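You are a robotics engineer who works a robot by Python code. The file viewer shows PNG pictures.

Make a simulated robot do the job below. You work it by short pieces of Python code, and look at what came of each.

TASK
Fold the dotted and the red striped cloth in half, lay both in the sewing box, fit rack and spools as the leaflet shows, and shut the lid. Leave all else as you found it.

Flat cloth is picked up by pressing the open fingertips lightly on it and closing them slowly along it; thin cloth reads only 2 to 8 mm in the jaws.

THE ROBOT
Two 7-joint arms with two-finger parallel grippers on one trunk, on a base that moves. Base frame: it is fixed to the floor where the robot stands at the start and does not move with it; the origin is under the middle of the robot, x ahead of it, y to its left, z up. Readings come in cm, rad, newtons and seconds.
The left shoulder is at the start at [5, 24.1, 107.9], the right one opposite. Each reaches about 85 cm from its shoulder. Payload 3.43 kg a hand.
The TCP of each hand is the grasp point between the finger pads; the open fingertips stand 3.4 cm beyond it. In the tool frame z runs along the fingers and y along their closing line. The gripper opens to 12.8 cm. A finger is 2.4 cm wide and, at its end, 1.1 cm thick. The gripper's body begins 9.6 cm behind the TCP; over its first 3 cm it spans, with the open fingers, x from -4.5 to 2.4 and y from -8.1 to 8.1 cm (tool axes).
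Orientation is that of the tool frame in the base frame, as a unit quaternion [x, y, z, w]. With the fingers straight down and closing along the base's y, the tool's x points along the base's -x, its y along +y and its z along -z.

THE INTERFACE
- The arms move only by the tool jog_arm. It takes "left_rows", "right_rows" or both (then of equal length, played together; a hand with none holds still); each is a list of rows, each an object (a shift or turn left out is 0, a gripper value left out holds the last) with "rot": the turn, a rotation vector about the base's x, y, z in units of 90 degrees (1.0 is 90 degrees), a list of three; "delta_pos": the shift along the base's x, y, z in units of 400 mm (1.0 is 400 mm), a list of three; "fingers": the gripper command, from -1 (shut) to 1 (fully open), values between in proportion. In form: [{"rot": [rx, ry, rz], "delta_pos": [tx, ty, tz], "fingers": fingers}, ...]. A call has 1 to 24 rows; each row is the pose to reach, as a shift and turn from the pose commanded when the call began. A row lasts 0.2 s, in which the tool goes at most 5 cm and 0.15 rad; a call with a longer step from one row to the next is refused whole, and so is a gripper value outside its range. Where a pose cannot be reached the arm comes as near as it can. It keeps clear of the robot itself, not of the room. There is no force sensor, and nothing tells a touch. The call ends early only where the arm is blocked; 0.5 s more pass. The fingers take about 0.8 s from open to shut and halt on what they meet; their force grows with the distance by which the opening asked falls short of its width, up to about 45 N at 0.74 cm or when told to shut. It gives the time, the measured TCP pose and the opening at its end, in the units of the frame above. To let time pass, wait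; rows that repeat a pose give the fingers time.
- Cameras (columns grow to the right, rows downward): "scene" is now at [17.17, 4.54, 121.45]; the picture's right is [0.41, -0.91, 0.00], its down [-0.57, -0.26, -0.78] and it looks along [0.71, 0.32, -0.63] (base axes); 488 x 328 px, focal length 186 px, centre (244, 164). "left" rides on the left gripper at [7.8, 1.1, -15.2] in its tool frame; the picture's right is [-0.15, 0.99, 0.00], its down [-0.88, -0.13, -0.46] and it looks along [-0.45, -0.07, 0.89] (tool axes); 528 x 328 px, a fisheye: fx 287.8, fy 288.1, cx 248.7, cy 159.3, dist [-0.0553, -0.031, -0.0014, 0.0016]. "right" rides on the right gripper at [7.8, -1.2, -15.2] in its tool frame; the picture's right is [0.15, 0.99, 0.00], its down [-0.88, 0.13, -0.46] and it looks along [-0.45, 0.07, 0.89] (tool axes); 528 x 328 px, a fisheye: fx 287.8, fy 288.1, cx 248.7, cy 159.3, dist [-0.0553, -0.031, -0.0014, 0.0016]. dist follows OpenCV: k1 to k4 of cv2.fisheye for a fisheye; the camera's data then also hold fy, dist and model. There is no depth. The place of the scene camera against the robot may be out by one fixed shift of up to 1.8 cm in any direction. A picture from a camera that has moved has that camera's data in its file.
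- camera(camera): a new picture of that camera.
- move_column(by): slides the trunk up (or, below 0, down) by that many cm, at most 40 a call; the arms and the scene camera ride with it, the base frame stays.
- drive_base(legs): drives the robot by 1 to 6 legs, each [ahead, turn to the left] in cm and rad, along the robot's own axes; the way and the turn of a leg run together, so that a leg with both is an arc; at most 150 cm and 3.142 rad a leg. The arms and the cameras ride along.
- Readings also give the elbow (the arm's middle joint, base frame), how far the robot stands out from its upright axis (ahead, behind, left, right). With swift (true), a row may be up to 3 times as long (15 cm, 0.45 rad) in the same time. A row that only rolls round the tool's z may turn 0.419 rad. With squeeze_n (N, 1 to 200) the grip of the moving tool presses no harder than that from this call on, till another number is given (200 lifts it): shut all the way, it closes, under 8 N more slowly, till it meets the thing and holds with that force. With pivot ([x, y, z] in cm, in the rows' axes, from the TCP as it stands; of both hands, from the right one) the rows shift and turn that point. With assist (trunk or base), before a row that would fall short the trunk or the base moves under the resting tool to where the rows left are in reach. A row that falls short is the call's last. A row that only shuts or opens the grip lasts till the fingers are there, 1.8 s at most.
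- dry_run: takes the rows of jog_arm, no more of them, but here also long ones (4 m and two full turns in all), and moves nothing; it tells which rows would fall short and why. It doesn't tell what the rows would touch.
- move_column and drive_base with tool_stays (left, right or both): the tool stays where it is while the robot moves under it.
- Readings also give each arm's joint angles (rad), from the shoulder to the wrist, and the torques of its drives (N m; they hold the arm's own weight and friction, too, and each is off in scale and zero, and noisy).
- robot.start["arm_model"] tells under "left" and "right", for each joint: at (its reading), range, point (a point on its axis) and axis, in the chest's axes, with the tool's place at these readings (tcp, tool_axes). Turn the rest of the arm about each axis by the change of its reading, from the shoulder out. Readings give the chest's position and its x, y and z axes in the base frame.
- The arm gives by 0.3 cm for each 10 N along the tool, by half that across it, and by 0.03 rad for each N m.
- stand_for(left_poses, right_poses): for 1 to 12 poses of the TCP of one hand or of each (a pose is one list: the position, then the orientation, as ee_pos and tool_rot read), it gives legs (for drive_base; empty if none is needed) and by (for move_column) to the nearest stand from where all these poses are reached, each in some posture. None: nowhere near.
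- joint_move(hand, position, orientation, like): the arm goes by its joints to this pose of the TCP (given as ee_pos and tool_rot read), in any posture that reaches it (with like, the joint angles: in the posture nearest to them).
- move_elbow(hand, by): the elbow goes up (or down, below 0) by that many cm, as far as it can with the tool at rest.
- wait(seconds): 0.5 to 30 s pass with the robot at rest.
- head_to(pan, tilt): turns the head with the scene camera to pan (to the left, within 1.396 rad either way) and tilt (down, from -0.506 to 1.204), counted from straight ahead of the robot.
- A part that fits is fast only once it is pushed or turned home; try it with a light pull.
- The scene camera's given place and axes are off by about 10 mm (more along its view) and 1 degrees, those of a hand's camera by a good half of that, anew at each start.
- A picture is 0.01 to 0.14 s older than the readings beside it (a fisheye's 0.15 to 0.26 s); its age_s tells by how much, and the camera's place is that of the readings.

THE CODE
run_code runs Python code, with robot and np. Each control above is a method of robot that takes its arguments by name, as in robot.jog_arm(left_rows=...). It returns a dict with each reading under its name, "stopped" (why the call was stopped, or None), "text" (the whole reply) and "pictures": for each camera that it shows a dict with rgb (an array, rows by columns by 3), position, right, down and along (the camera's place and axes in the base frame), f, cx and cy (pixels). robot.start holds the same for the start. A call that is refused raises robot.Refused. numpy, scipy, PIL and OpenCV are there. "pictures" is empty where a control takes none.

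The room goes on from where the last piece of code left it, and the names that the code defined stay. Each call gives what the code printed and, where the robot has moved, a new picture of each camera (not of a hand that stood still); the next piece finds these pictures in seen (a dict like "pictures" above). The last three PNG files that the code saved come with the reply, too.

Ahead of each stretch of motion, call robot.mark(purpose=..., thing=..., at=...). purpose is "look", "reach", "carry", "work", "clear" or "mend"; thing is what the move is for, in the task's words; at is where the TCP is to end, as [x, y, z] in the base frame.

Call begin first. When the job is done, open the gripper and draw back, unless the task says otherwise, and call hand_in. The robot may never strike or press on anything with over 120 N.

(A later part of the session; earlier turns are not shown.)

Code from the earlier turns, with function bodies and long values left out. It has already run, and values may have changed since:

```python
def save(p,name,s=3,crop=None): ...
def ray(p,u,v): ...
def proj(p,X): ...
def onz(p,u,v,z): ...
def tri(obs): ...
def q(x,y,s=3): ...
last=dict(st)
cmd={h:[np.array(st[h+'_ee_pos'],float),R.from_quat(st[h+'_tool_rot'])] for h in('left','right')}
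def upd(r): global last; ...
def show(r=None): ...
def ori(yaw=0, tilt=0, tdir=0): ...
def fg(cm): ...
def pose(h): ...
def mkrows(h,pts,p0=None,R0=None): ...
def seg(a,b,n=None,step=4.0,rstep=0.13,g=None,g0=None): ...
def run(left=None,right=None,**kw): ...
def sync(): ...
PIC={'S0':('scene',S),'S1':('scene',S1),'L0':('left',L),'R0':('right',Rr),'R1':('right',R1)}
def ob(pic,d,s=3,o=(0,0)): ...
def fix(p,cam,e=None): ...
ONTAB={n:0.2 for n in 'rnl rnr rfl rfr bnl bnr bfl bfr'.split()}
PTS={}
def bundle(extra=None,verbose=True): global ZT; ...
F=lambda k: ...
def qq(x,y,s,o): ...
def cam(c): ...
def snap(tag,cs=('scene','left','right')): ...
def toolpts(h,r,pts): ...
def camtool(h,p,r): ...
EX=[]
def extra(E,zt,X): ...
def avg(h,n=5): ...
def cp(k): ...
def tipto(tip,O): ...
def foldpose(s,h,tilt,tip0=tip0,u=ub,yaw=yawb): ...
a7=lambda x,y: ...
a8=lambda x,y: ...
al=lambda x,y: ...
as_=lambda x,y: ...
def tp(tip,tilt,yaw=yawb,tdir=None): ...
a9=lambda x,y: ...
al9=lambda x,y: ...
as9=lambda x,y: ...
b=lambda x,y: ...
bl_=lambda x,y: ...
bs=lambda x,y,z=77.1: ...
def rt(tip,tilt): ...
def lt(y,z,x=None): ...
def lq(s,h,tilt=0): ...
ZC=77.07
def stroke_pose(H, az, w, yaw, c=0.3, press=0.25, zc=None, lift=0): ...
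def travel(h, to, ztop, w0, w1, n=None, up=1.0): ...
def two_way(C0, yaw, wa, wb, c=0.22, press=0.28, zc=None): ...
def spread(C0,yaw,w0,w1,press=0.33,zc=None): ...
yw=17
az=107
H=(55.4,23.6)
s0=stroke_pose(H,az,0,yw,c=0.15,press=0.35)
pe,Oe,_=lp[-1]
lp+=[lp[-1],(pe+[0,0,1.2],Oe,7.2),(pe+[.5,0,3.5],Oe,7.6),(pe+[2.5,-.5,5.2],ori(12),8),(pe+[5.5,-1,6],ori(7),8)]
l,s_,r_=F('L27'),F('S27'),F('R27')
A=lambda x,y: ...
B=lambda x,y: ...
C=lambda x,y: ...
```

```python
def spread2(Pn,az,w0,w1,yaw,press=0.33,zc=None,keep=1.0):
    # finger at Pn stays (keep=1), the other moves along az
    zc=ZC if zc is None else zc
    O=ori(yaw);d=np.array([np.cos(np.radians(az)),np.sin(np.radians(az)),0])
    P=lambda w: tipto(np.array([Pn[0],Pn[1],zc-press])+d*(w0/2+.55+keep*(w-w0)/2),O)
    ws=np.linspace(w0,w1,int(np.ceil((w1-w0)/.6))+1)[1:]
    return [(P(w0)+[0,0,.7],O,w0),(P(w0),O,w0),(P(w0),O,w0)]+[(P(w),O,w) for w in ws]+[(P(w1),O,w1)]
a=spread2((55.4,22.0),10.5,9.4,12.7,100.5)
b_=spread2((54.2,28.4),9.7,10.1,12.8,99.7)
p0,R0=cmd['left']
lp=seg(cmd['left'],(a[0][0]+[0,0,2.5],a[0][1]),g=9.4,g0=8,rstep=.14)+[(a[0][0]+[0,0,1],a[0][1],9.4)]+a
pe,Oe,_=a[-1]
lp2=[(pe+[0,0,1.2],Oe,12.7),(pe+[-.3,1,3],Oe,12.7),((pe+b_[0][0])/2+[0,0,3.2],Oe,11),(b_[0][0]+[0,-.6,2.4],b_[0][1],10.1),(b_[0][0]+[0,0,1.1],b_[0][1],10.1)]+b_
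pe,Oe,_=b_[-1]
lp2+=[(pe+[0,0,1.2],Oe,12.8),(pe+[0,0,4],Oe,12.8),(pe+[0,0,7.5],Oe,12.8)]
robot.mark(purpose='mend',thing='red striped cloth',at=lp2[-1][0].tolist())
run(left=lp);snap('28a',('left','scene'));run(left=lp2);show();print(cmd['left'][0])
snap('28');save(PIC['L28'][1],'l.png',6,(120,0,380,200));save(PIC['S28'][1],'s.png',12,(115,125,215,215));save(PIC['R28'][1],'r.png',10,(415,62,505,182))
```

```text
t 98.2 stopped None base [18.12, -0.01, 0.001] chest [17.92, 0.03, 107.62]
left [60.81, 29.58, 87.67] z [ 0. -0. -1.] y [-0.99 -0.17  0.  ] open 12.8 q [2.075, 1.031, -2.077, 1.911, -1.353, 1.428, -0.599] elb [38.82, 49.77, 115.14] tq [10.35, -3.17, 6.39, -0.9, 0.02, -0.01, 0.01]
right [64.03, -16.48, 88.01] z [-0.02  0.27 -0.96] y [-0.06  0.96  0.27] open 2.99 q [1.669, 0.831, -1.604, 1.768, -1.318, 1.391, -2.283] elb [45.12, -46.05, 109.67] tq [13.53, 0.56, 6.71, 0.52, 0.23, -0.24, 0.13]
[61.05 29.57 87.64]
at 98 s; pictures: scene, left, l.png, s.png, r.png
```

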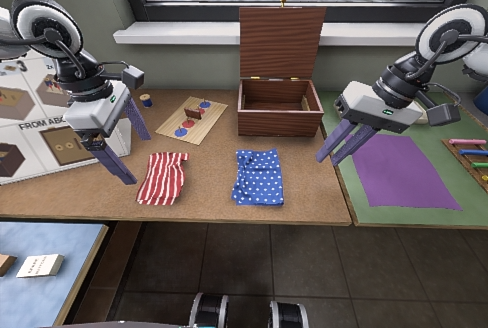

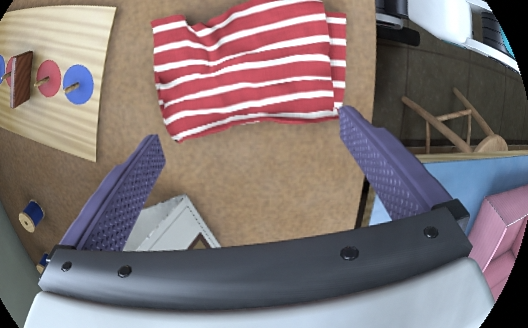

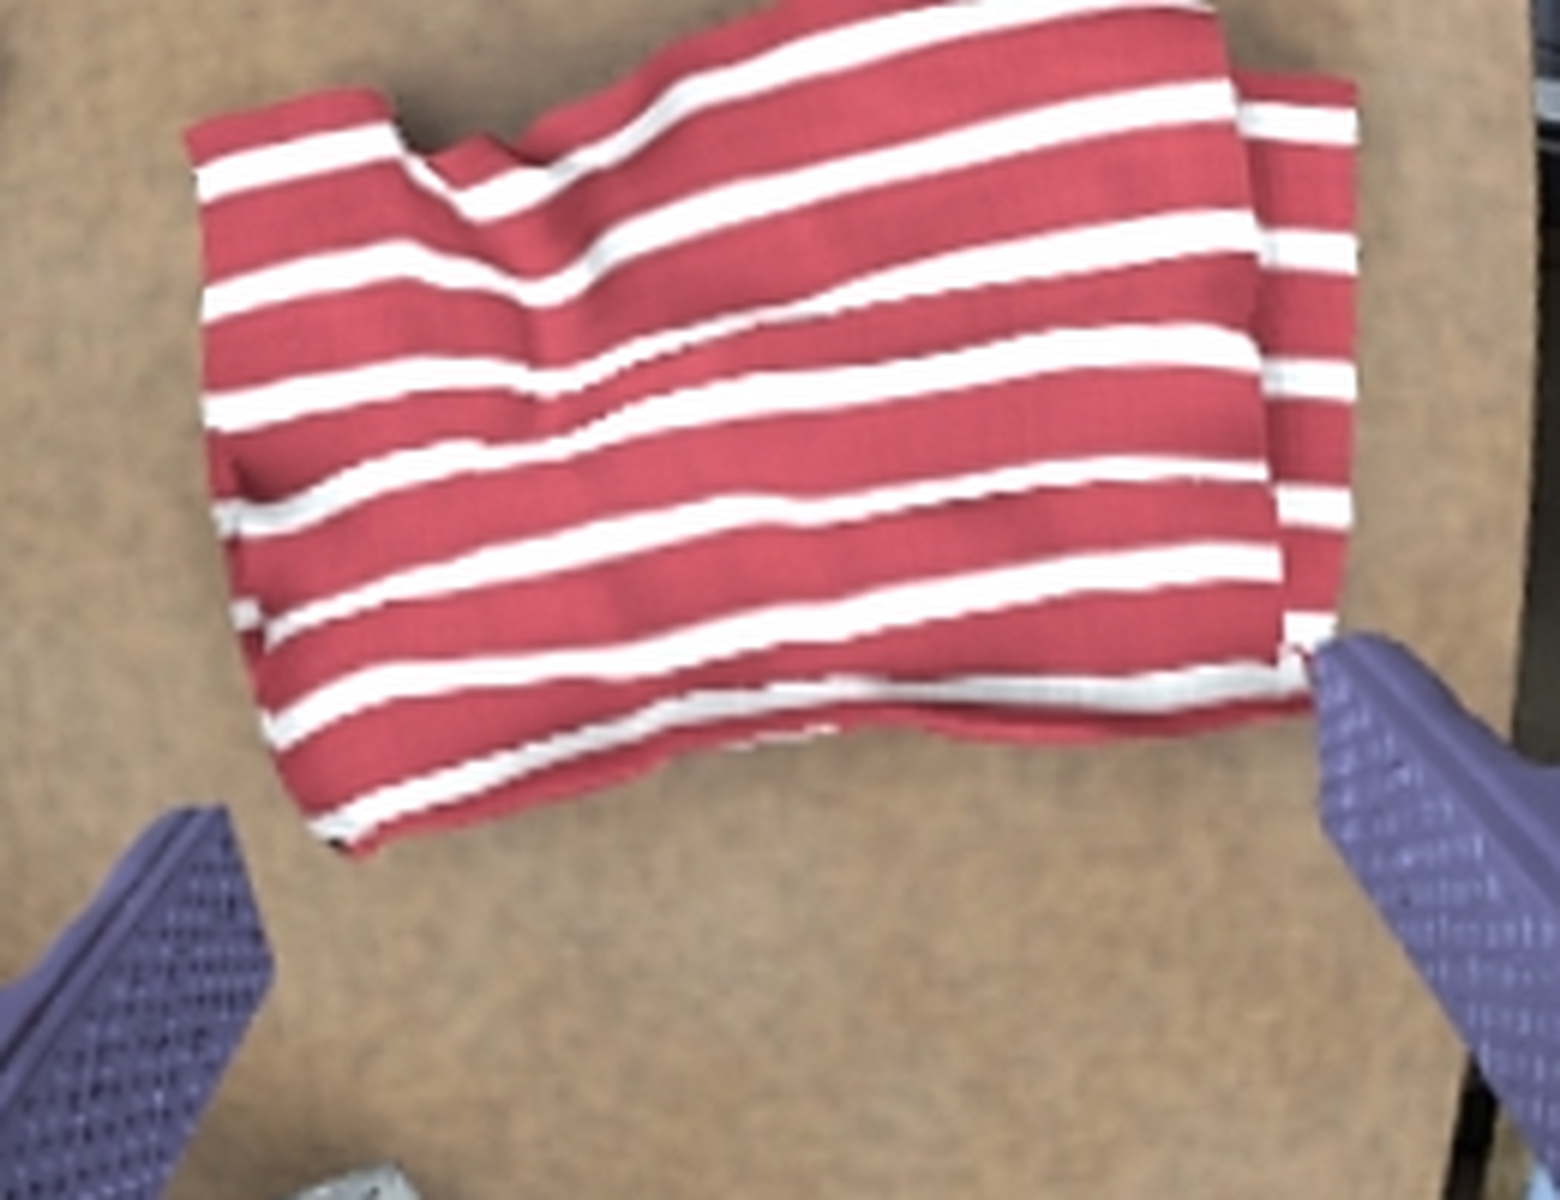

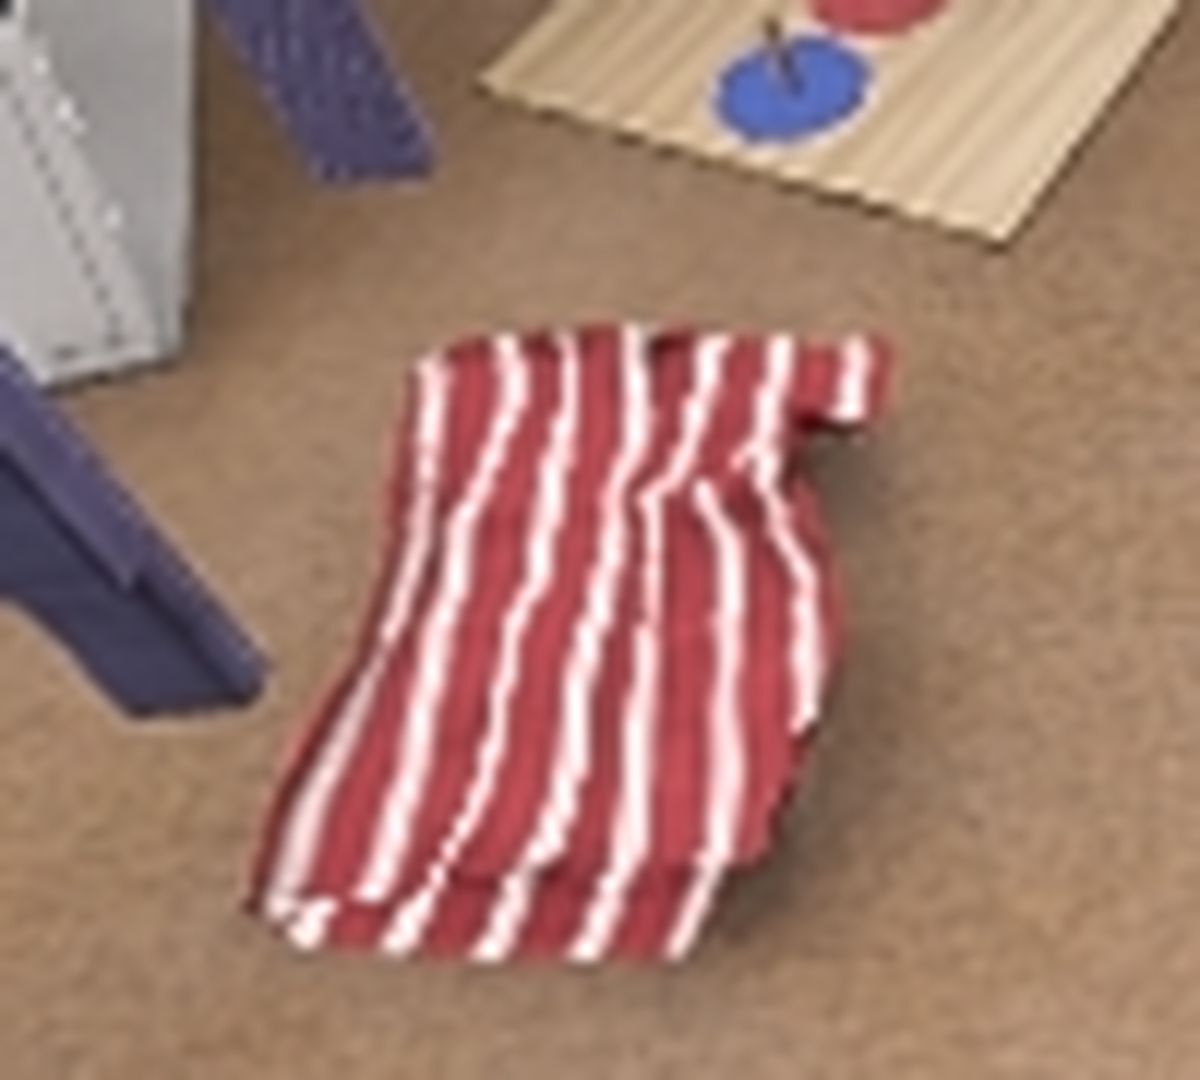

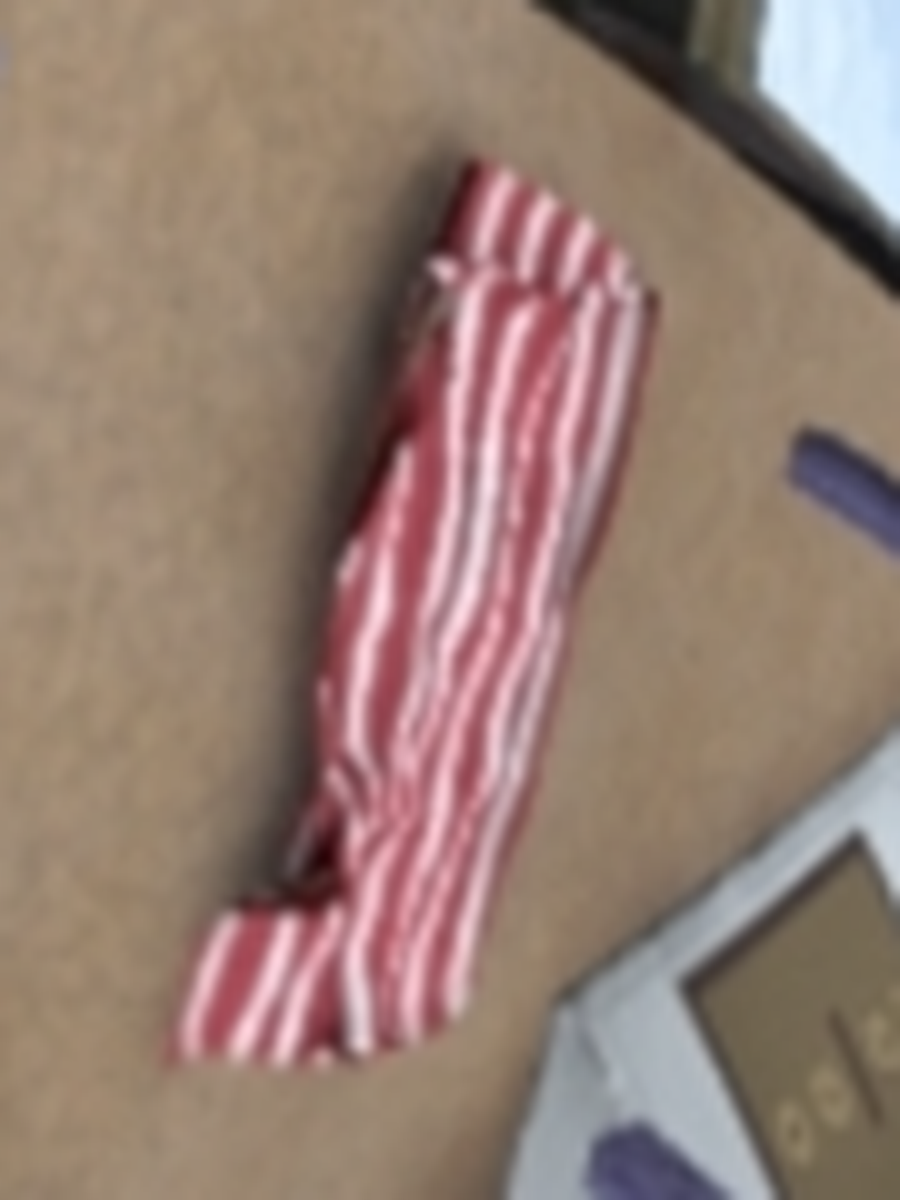

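```python
save(PIC['R15'][1],'a.png',10,(390,170,510,270))
save(PIC['R16'][1],'a.png',10,(390,170,510,270))
save(PIC['R11'][1],'b.png',10,(428,210,528,320))
save(PIC['L28'][1],'c.png',3)
```

```text
at 98 s; pictures: a.png, b.png, c.png
```

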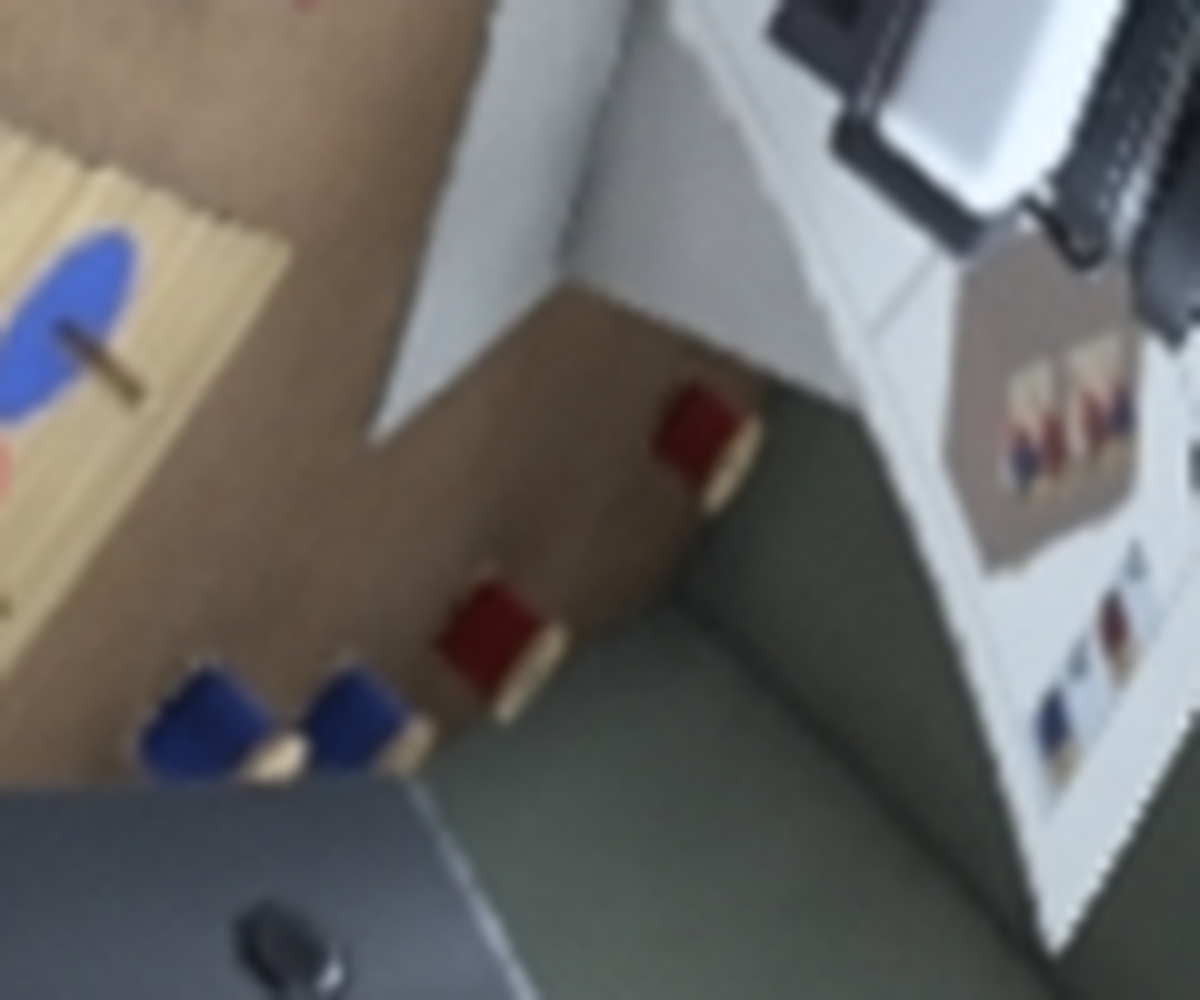

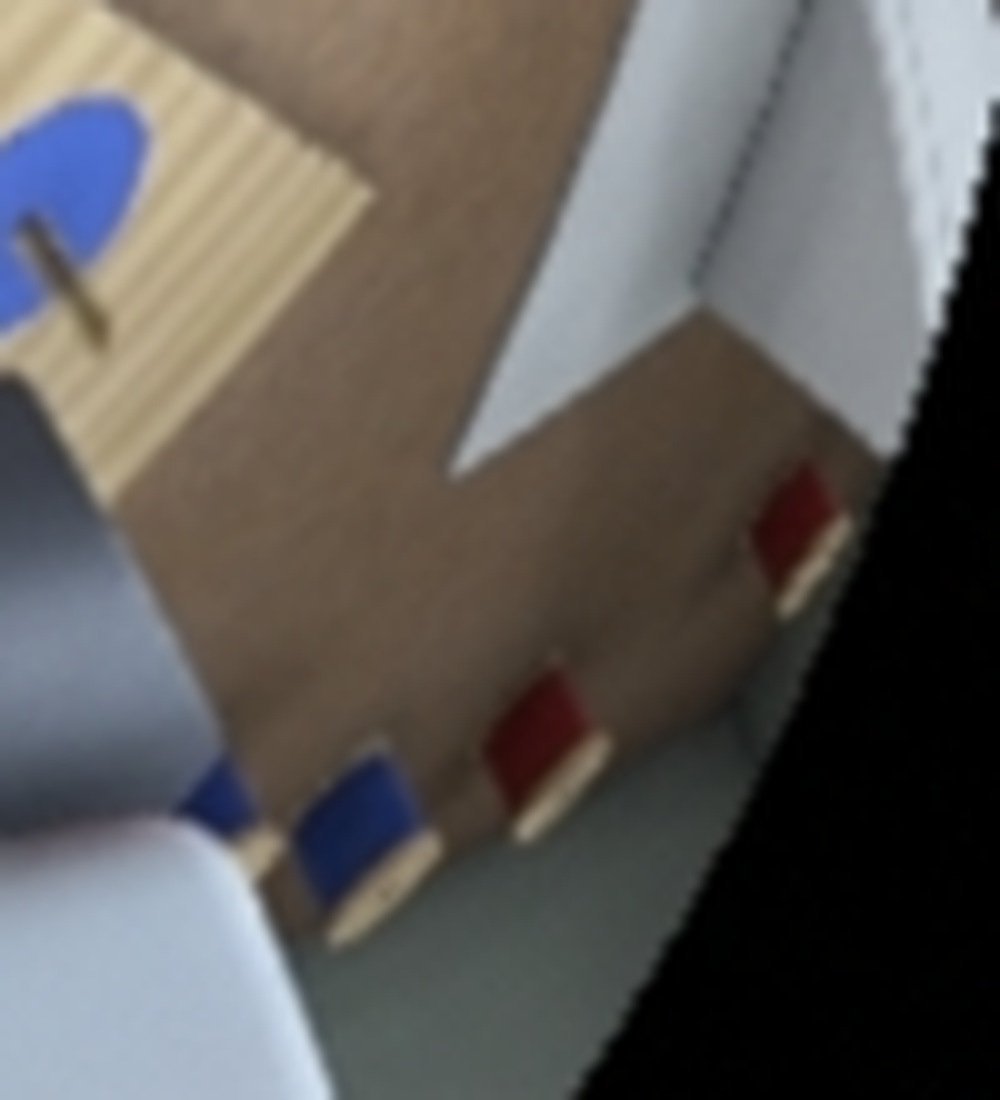

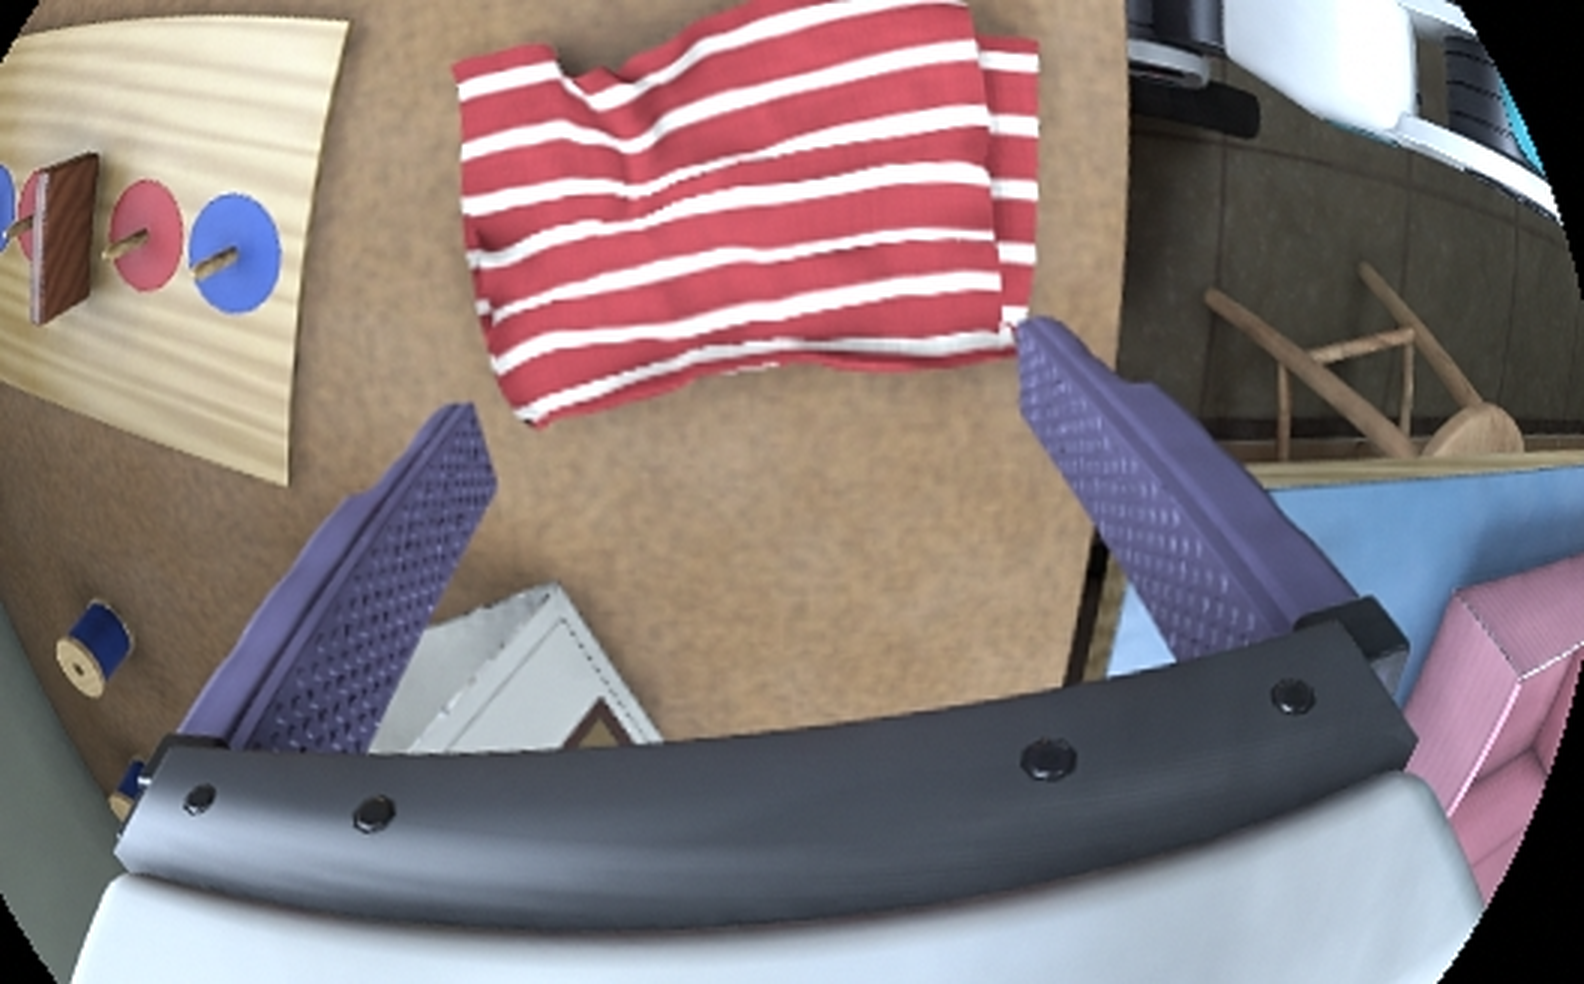

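```python
save(PIC['S28'][1],'a.png',10,(225,0,340,145))
save(PIC['L18'][1],'b.png',7,(340,0,528,245))
save(PIC['L6'][1],'c.png',10,(0,195,115,300))
```

```text
at 98 s; pictures: a.png, b.png, c.png
```

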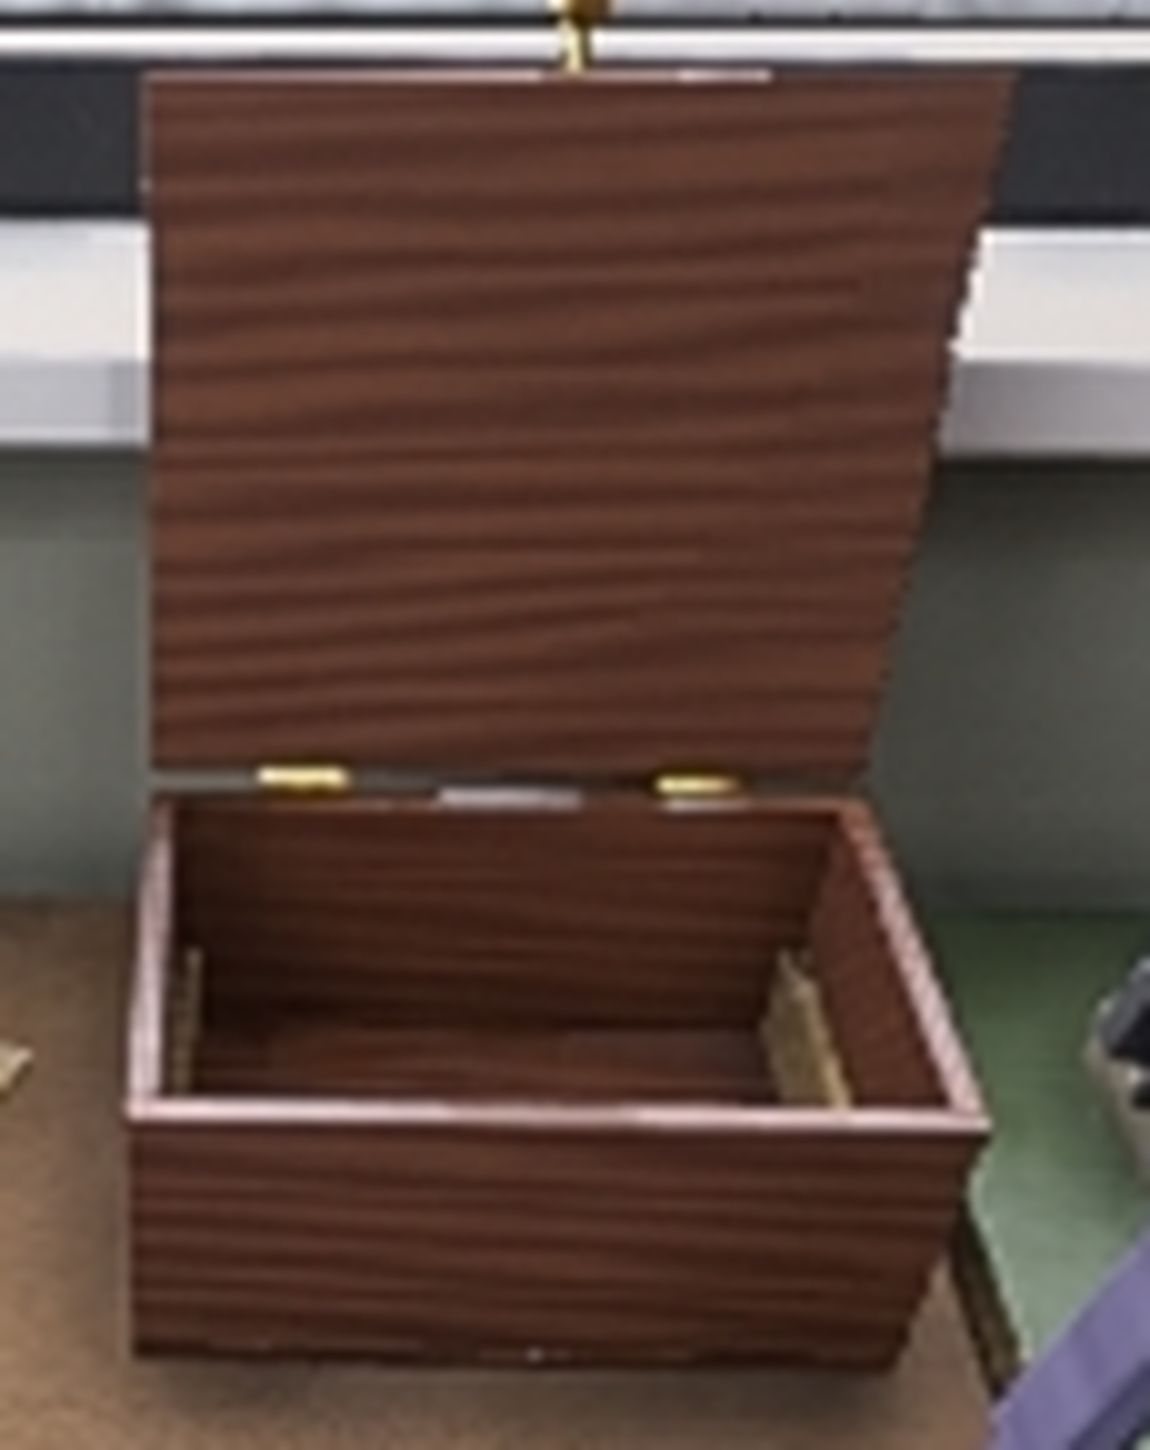

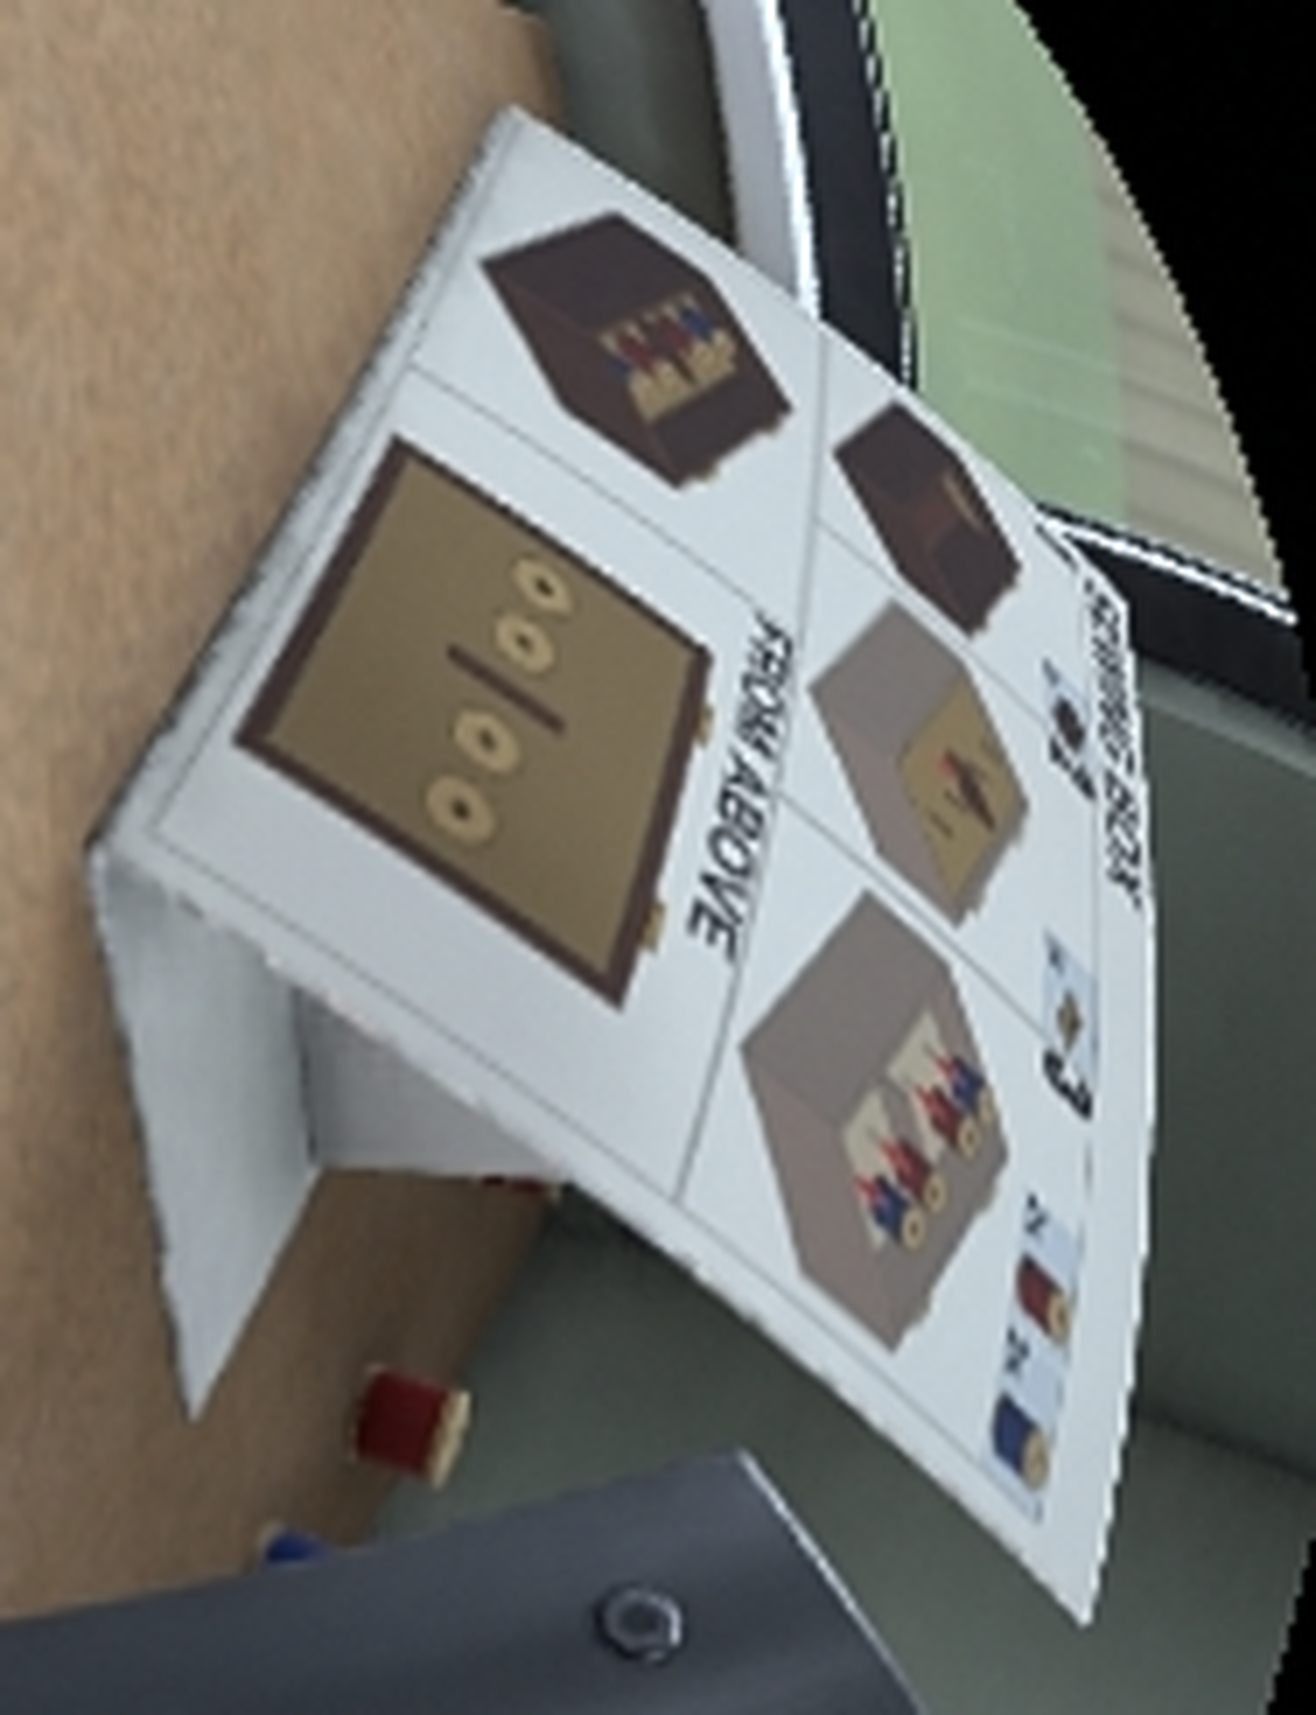

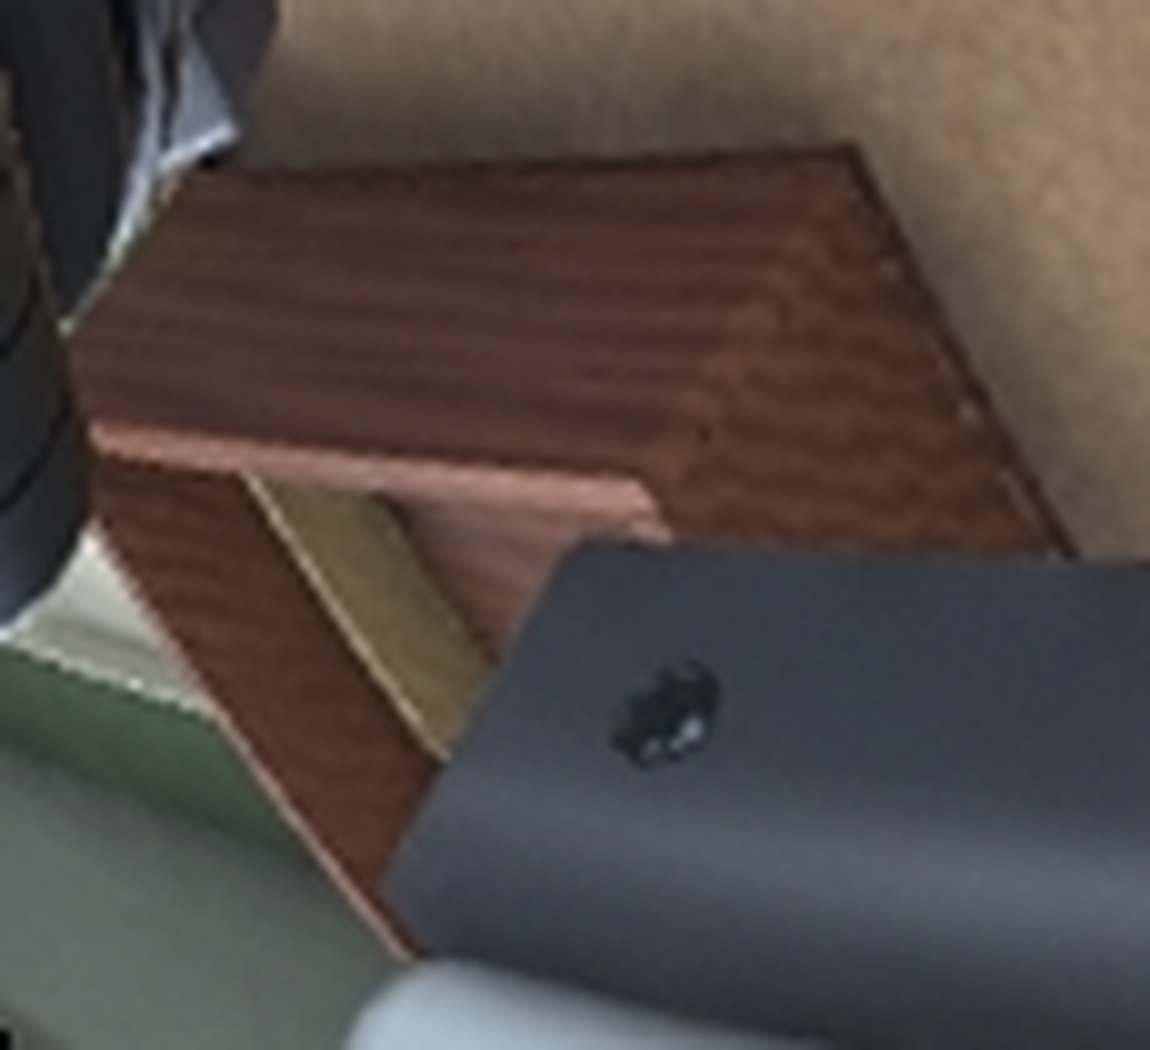

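```python
ob('R16',dict(sp3=(533,672),sp4=(735,468),lf2=(370,445),lf1=(1055,955),lf3=(568,280),k1=(291,245),pb1=(62,325),pt1=(138,397)),10,(390,170))
ob('R11',dict(sp2=(385,890),sp3=(562,788),sp4=(815,565),lf2=(450,478),lf3=(700,305),k1=(376,190),pb1=(27,218),pt1=(102,340)),10,(428,210))
ob('L18',dict(sp3=(450,1435),lf2=(195,1420),lf3=(315,1165),lf1=(1087,1625),lf0=(88,850),lf4=(513,103),lf5=(1125,600)),7,(340,0))
ob('S0',dict(lf4=(135,725),lf5=(58,92)),8,(95,65))
ob('L28',dict(sp1=(80,667),k1=(289,485),k2=(349,20),pb1=(235,253),pr1=(146,235),pt1=(195,274),pt2=(106,254)))
ob('L6',dict(xbl=(857,145),xtl=(638,480)),10,(0,195))
ob('L6',dict(k2=(392,547),k1=(708,604),lf0=(765,408),lf4=(1430,88),rnl=(690,57),rnr=(191,208),rfl=(756,454),rfr=(285,521)))
ob('L19',dict(k1=(1152,574),lf0=(1248,372),pb1=(982,604),pt1=(992,633),xbl=(572,636),xbr=(197,660)))
ob('L2',dict(pt1=(840,461),pt2=(820,553)))
ob('S28',dict(xtl=(126,1115),xtr=(993,1132),xbl=(133,1358),xbr=(897,1370),xkl=(153,792),xkr=(865,800),ldl=(143,72),ldr=(1020,72)),10,(225,0))
ob('S1',dict(xkl=(675,510),xkr=(1228,514)),9,(170,0))
ONTAB.update(xbl=0,xbr=0)
EX[:]=[lambda E,zt,X:[(X['xtl'][2]-X['xtr'][2])/.05,(X['xkl'][2]-X['xtl'][2])/.05,(X['xkr'][2]-X['xtr'][2])/.05]+list((X['xtl']-X['xbl'])[:2]/.08)+list((X['xtr']-X['xbr'])[:2]/.08)+[(X['sp%d'%i][2]-X['sp1'][2])/.05 for i in(2,3,4)]]
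bundle(extra)
```

```text
ZT 76.43108352777719 rms px 0.4901870687443896
scene [-0.22  0.33 -1.12] [-0.35 -0.02  0.69] [ 0.53  0.15 -0.21]
left [0.31 0.13 0.56] [-0.28 -0.5   0.43] [-0.  0.  0.]
right [0.42 0.15 0.56] [-0.78  0.09  0.22] [-0. -0. -0.]
bfl [72.03  8.81 76.64]
bfr [ 73.66 -17.4   76.62]
bnl [54.06  7.57 76.59]
bnr [ 55.65 -18.51  76.55]
k1 [78.06 35.65 77.12]
k2 [73.51 19.47 77.08]
k4 [95.38 13.35 77.02]
lf0 [67.74 39.29 77.17]
lf1 [ 81.29  45.08 103.36]
lf2 [85.24 47.18 77.07]
lf3 [81.2  54.97 77.29]
lf4 [50.38 77.55 77.64]
lf5 [ 64.09  83.83 103.63]
pb1 [78.71 26.77 77.12]
pb2 [94.49 22.2  77.17]
pr1 [83.06 25.45 77.26]
pt1 [78.81 26.81 79.41]
pt2 [82.28 25.32 80.89]
rfl [70.18 38.7  76.65]
rfr [71.79 12.88 76.65]
rnl [52.19 37.62 76.61]
rnr [53.77 11.64 76.62]
sp1 [93.33 44.35 80.34]
sp2 [96.14 55.62 80.34]
sp3 [95.58 65.72 80.34]
sp4 [90.12 78.21 80.34]
xbl [79.04  7.47 76.48]
xbr [ 80.62 -17.36  76.49]
xkl [98.14  8.72 86.08]
xkr [ 99.52 -16.32  86.06]
xtl [78.99  7.47 86.08]
xtr [ 80.59 -17.32  86.06]
bad [('L0', 'bfl', array([1.4, 0.4])), ('L2', 'bnl', array([-1.3, -1. ])), ('L2', 'bnr', array([-1.4, -0.2])), ('R11', 'pb1', array([0.5, 1.4])), ('L28', 'k1', array([ 0.4, -1.8])), ('L28', 'pt1', array([ 2. , -0.9])), ('L6', 'rnr', array([-2. ,  0.2])), ('L19', 'pt1', array([0. , 1.2]))]
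at 98 s; pictures: none, as the robot has not moved
```

```python
def PZ(p,O): return list(map(float,p))+list(map(float,O.as_quat()))
BC=np.mean([PTS[k] for k in('xtl','xtr','xkl','xkr')],0);yb=3.5
print(BC)
print(robot.stand_for(right_poses=[PZ([89.3,-4.4,81],ori(yb-90)),PZ([89.3,-4.4,96],ori(yb-90)),PZ([63.5,0,80.4],ori(yb)),PZ([61.5,26,80.4],ori(yb))])['text'])
print(robot.stand_for(left_poses=[PZ([90.1,78.2,82],ori(45,10,45)),PZ([90.1,78.2,90],ori(45,10,45))])['text'])
print(robot.stand_for(left_poses=[PZ([90.1,78.2,82],ori(45,20,45)),PZ([90.1,78.2,90],ori(45,20,45))])['text'])
print(robot.stand_for(left_poses=[PZ([90.1,78.2,82],ori(45,20,45)),PZ([89.8,-12.6,86],ori(90,0,0))])['text'])
print(robot.stand_for(left_poses=[PZ([95.6,65.7,82],ori(45,15,45)),PZ([89.3,-4.4,86],ori(0,15,0))])['text'])
l22,l24,l28=F('L22'),F('L24'),F('L28')
print('pelvis',tri([(l22,*q(1452,303)),(l28,*q(1392,130))]),'thigh',tri([(l22,*q(1290,190)),(l28,*q(1228,55))]))
print('stool',tri([(l22,*q(1365,368)),(l28,*q(1362,265))]),tri([(l22,*q(1408,452)),(l28,*q(1410,333))]),onz(l28,*q(1208,292),0),onz(l28,*q(1362,265),0),'foot',onz(l28,*q(1255,135),0))
print('blue table',[onz(l28,*q(x,y),76.4) for x,y in[(1270,490),(1580,465)]])
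```

```text
[89.31 -4.36 86.07]
legs: [[0.0, 0.464], [16.77, 0.0], [0.0, -0.202]]
by: 0.0
legs: None
by: None
legs: None
by: None
legs: None
by: None
legs: [[0.0, 0.464], [16.77, 0.0], [0.0, -0.726]]
by: 0.0
pelvis (array([17.45, 18.36, 57.3 ]), [array([-0.5,  0.4]), array([ 0.4, -0.4])]) thigh (array([24.81, 15.85, 44.01]), [array([-0.7,  0.5]), array([ 0.6, -0.5])])
stool (array([-39.99,  38.44,  -8.16]), [array([-0.1,  0. ]), array([ 0.1, -0. ])]) (array([-30.21,  42.63,  16.93]), [array([ 0., -0.]), array([-0.1,  0. ])]) [-2.04 45.57  0.  ] [-32.5   37.28   0.  ] foot [-7.37 21.93  0.  ]
blue table [array([39.72, 35.95, 76.4 ]), array([ 7.43, 33.98, 76.4 ])]
at 98 s; pictures: scene
```

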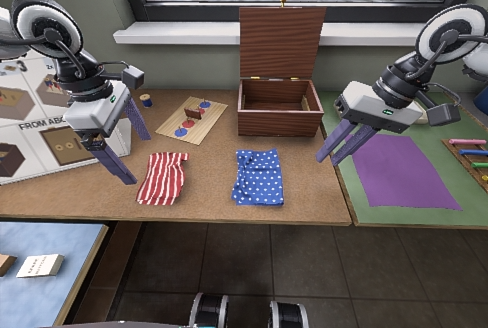

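```python
def sf(h,poses):
    r=robot.stand_for(**{h+'_poses':poses})
    if r['legs'] is None: return None
    x,y,t=last['robot x, y, heading']
    for a,b in r['legs']:
        if abs(b)>1e-6 and abs(a)>1e-6: print('arc')
        x+=a*np.cos(t+b/2);y+=a*np.sin(t+b/2);t+=b
    return np.round([x,y,np.degrees(t),r['by']],1)
for tilt in (25,30,40,50,60):
    print(tilt,[sf('left',[PZ([90.1,78.2,81],ori(a,tilt,a))]) for a in (45,70)])
for y in (40,50,60,65,70,74):
    print(y,sf('left',[PZ([90,y,82],ori(45,0,45))]))
for x in (95,100,105,110):
    print(x,sf('left',[PZ([x,10,82],ori(45,0,45))]))
```

```text
25 [array([ 33.1,  15. ,   0.1, -10. ]), array([ 33.1,  15. ,   0.1, -10. ])]
30 [array([ 33.1,  15. ,   0.1, -10. ]), array([ 33.1,  15. ,   0.1, -10. ])]
40 [array([ 33.1,  15. ,   0.1, -10. ]), array([ 33.1,  15. ,   0.1, -10. ])]
50 [array([ 33.1,  15. ,   0.1, -10. ]), array([ 33.1,  15. ,   0.1, -10. ])]
60 [array([ 33.1,  15. ,   0.1, -10. ]), array([ 33.1,  15. ,   0.1, -10. ])]
40 [ 33.1   7.5 -15.    0. ]
50 [ 33.1   7.5 -15.    0. ]
60 [ 33.1   7.5 -15.    0. ]
65 None
70 None
74 None
95 [ 25.6  -0.  -59.9   0. ]
100 [ 25.6  -0.  -59.9   0. ]
105 [ 33.1   7.5 -90.  -10. ]
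110 [ 33.1  15.  -90.  -10. ]
at 98 s; pictures: scene
```

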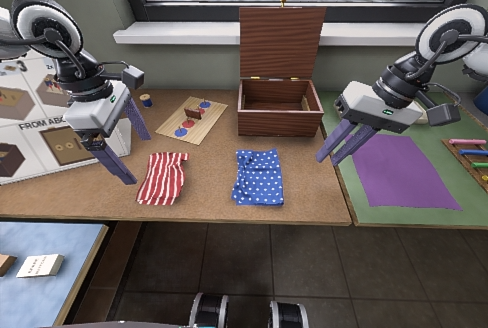

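```python
save(PIC['L24'][1],'a.png',7,(345,0,528,130))
save(PIC['L22'][1],'b.png',7,(400,0,528,150))
save(PIC['L23'][1],'c.png',7,(400,0,528,150))
```

```text
at 98 s; pictures: a.png, b.png, c.png
```

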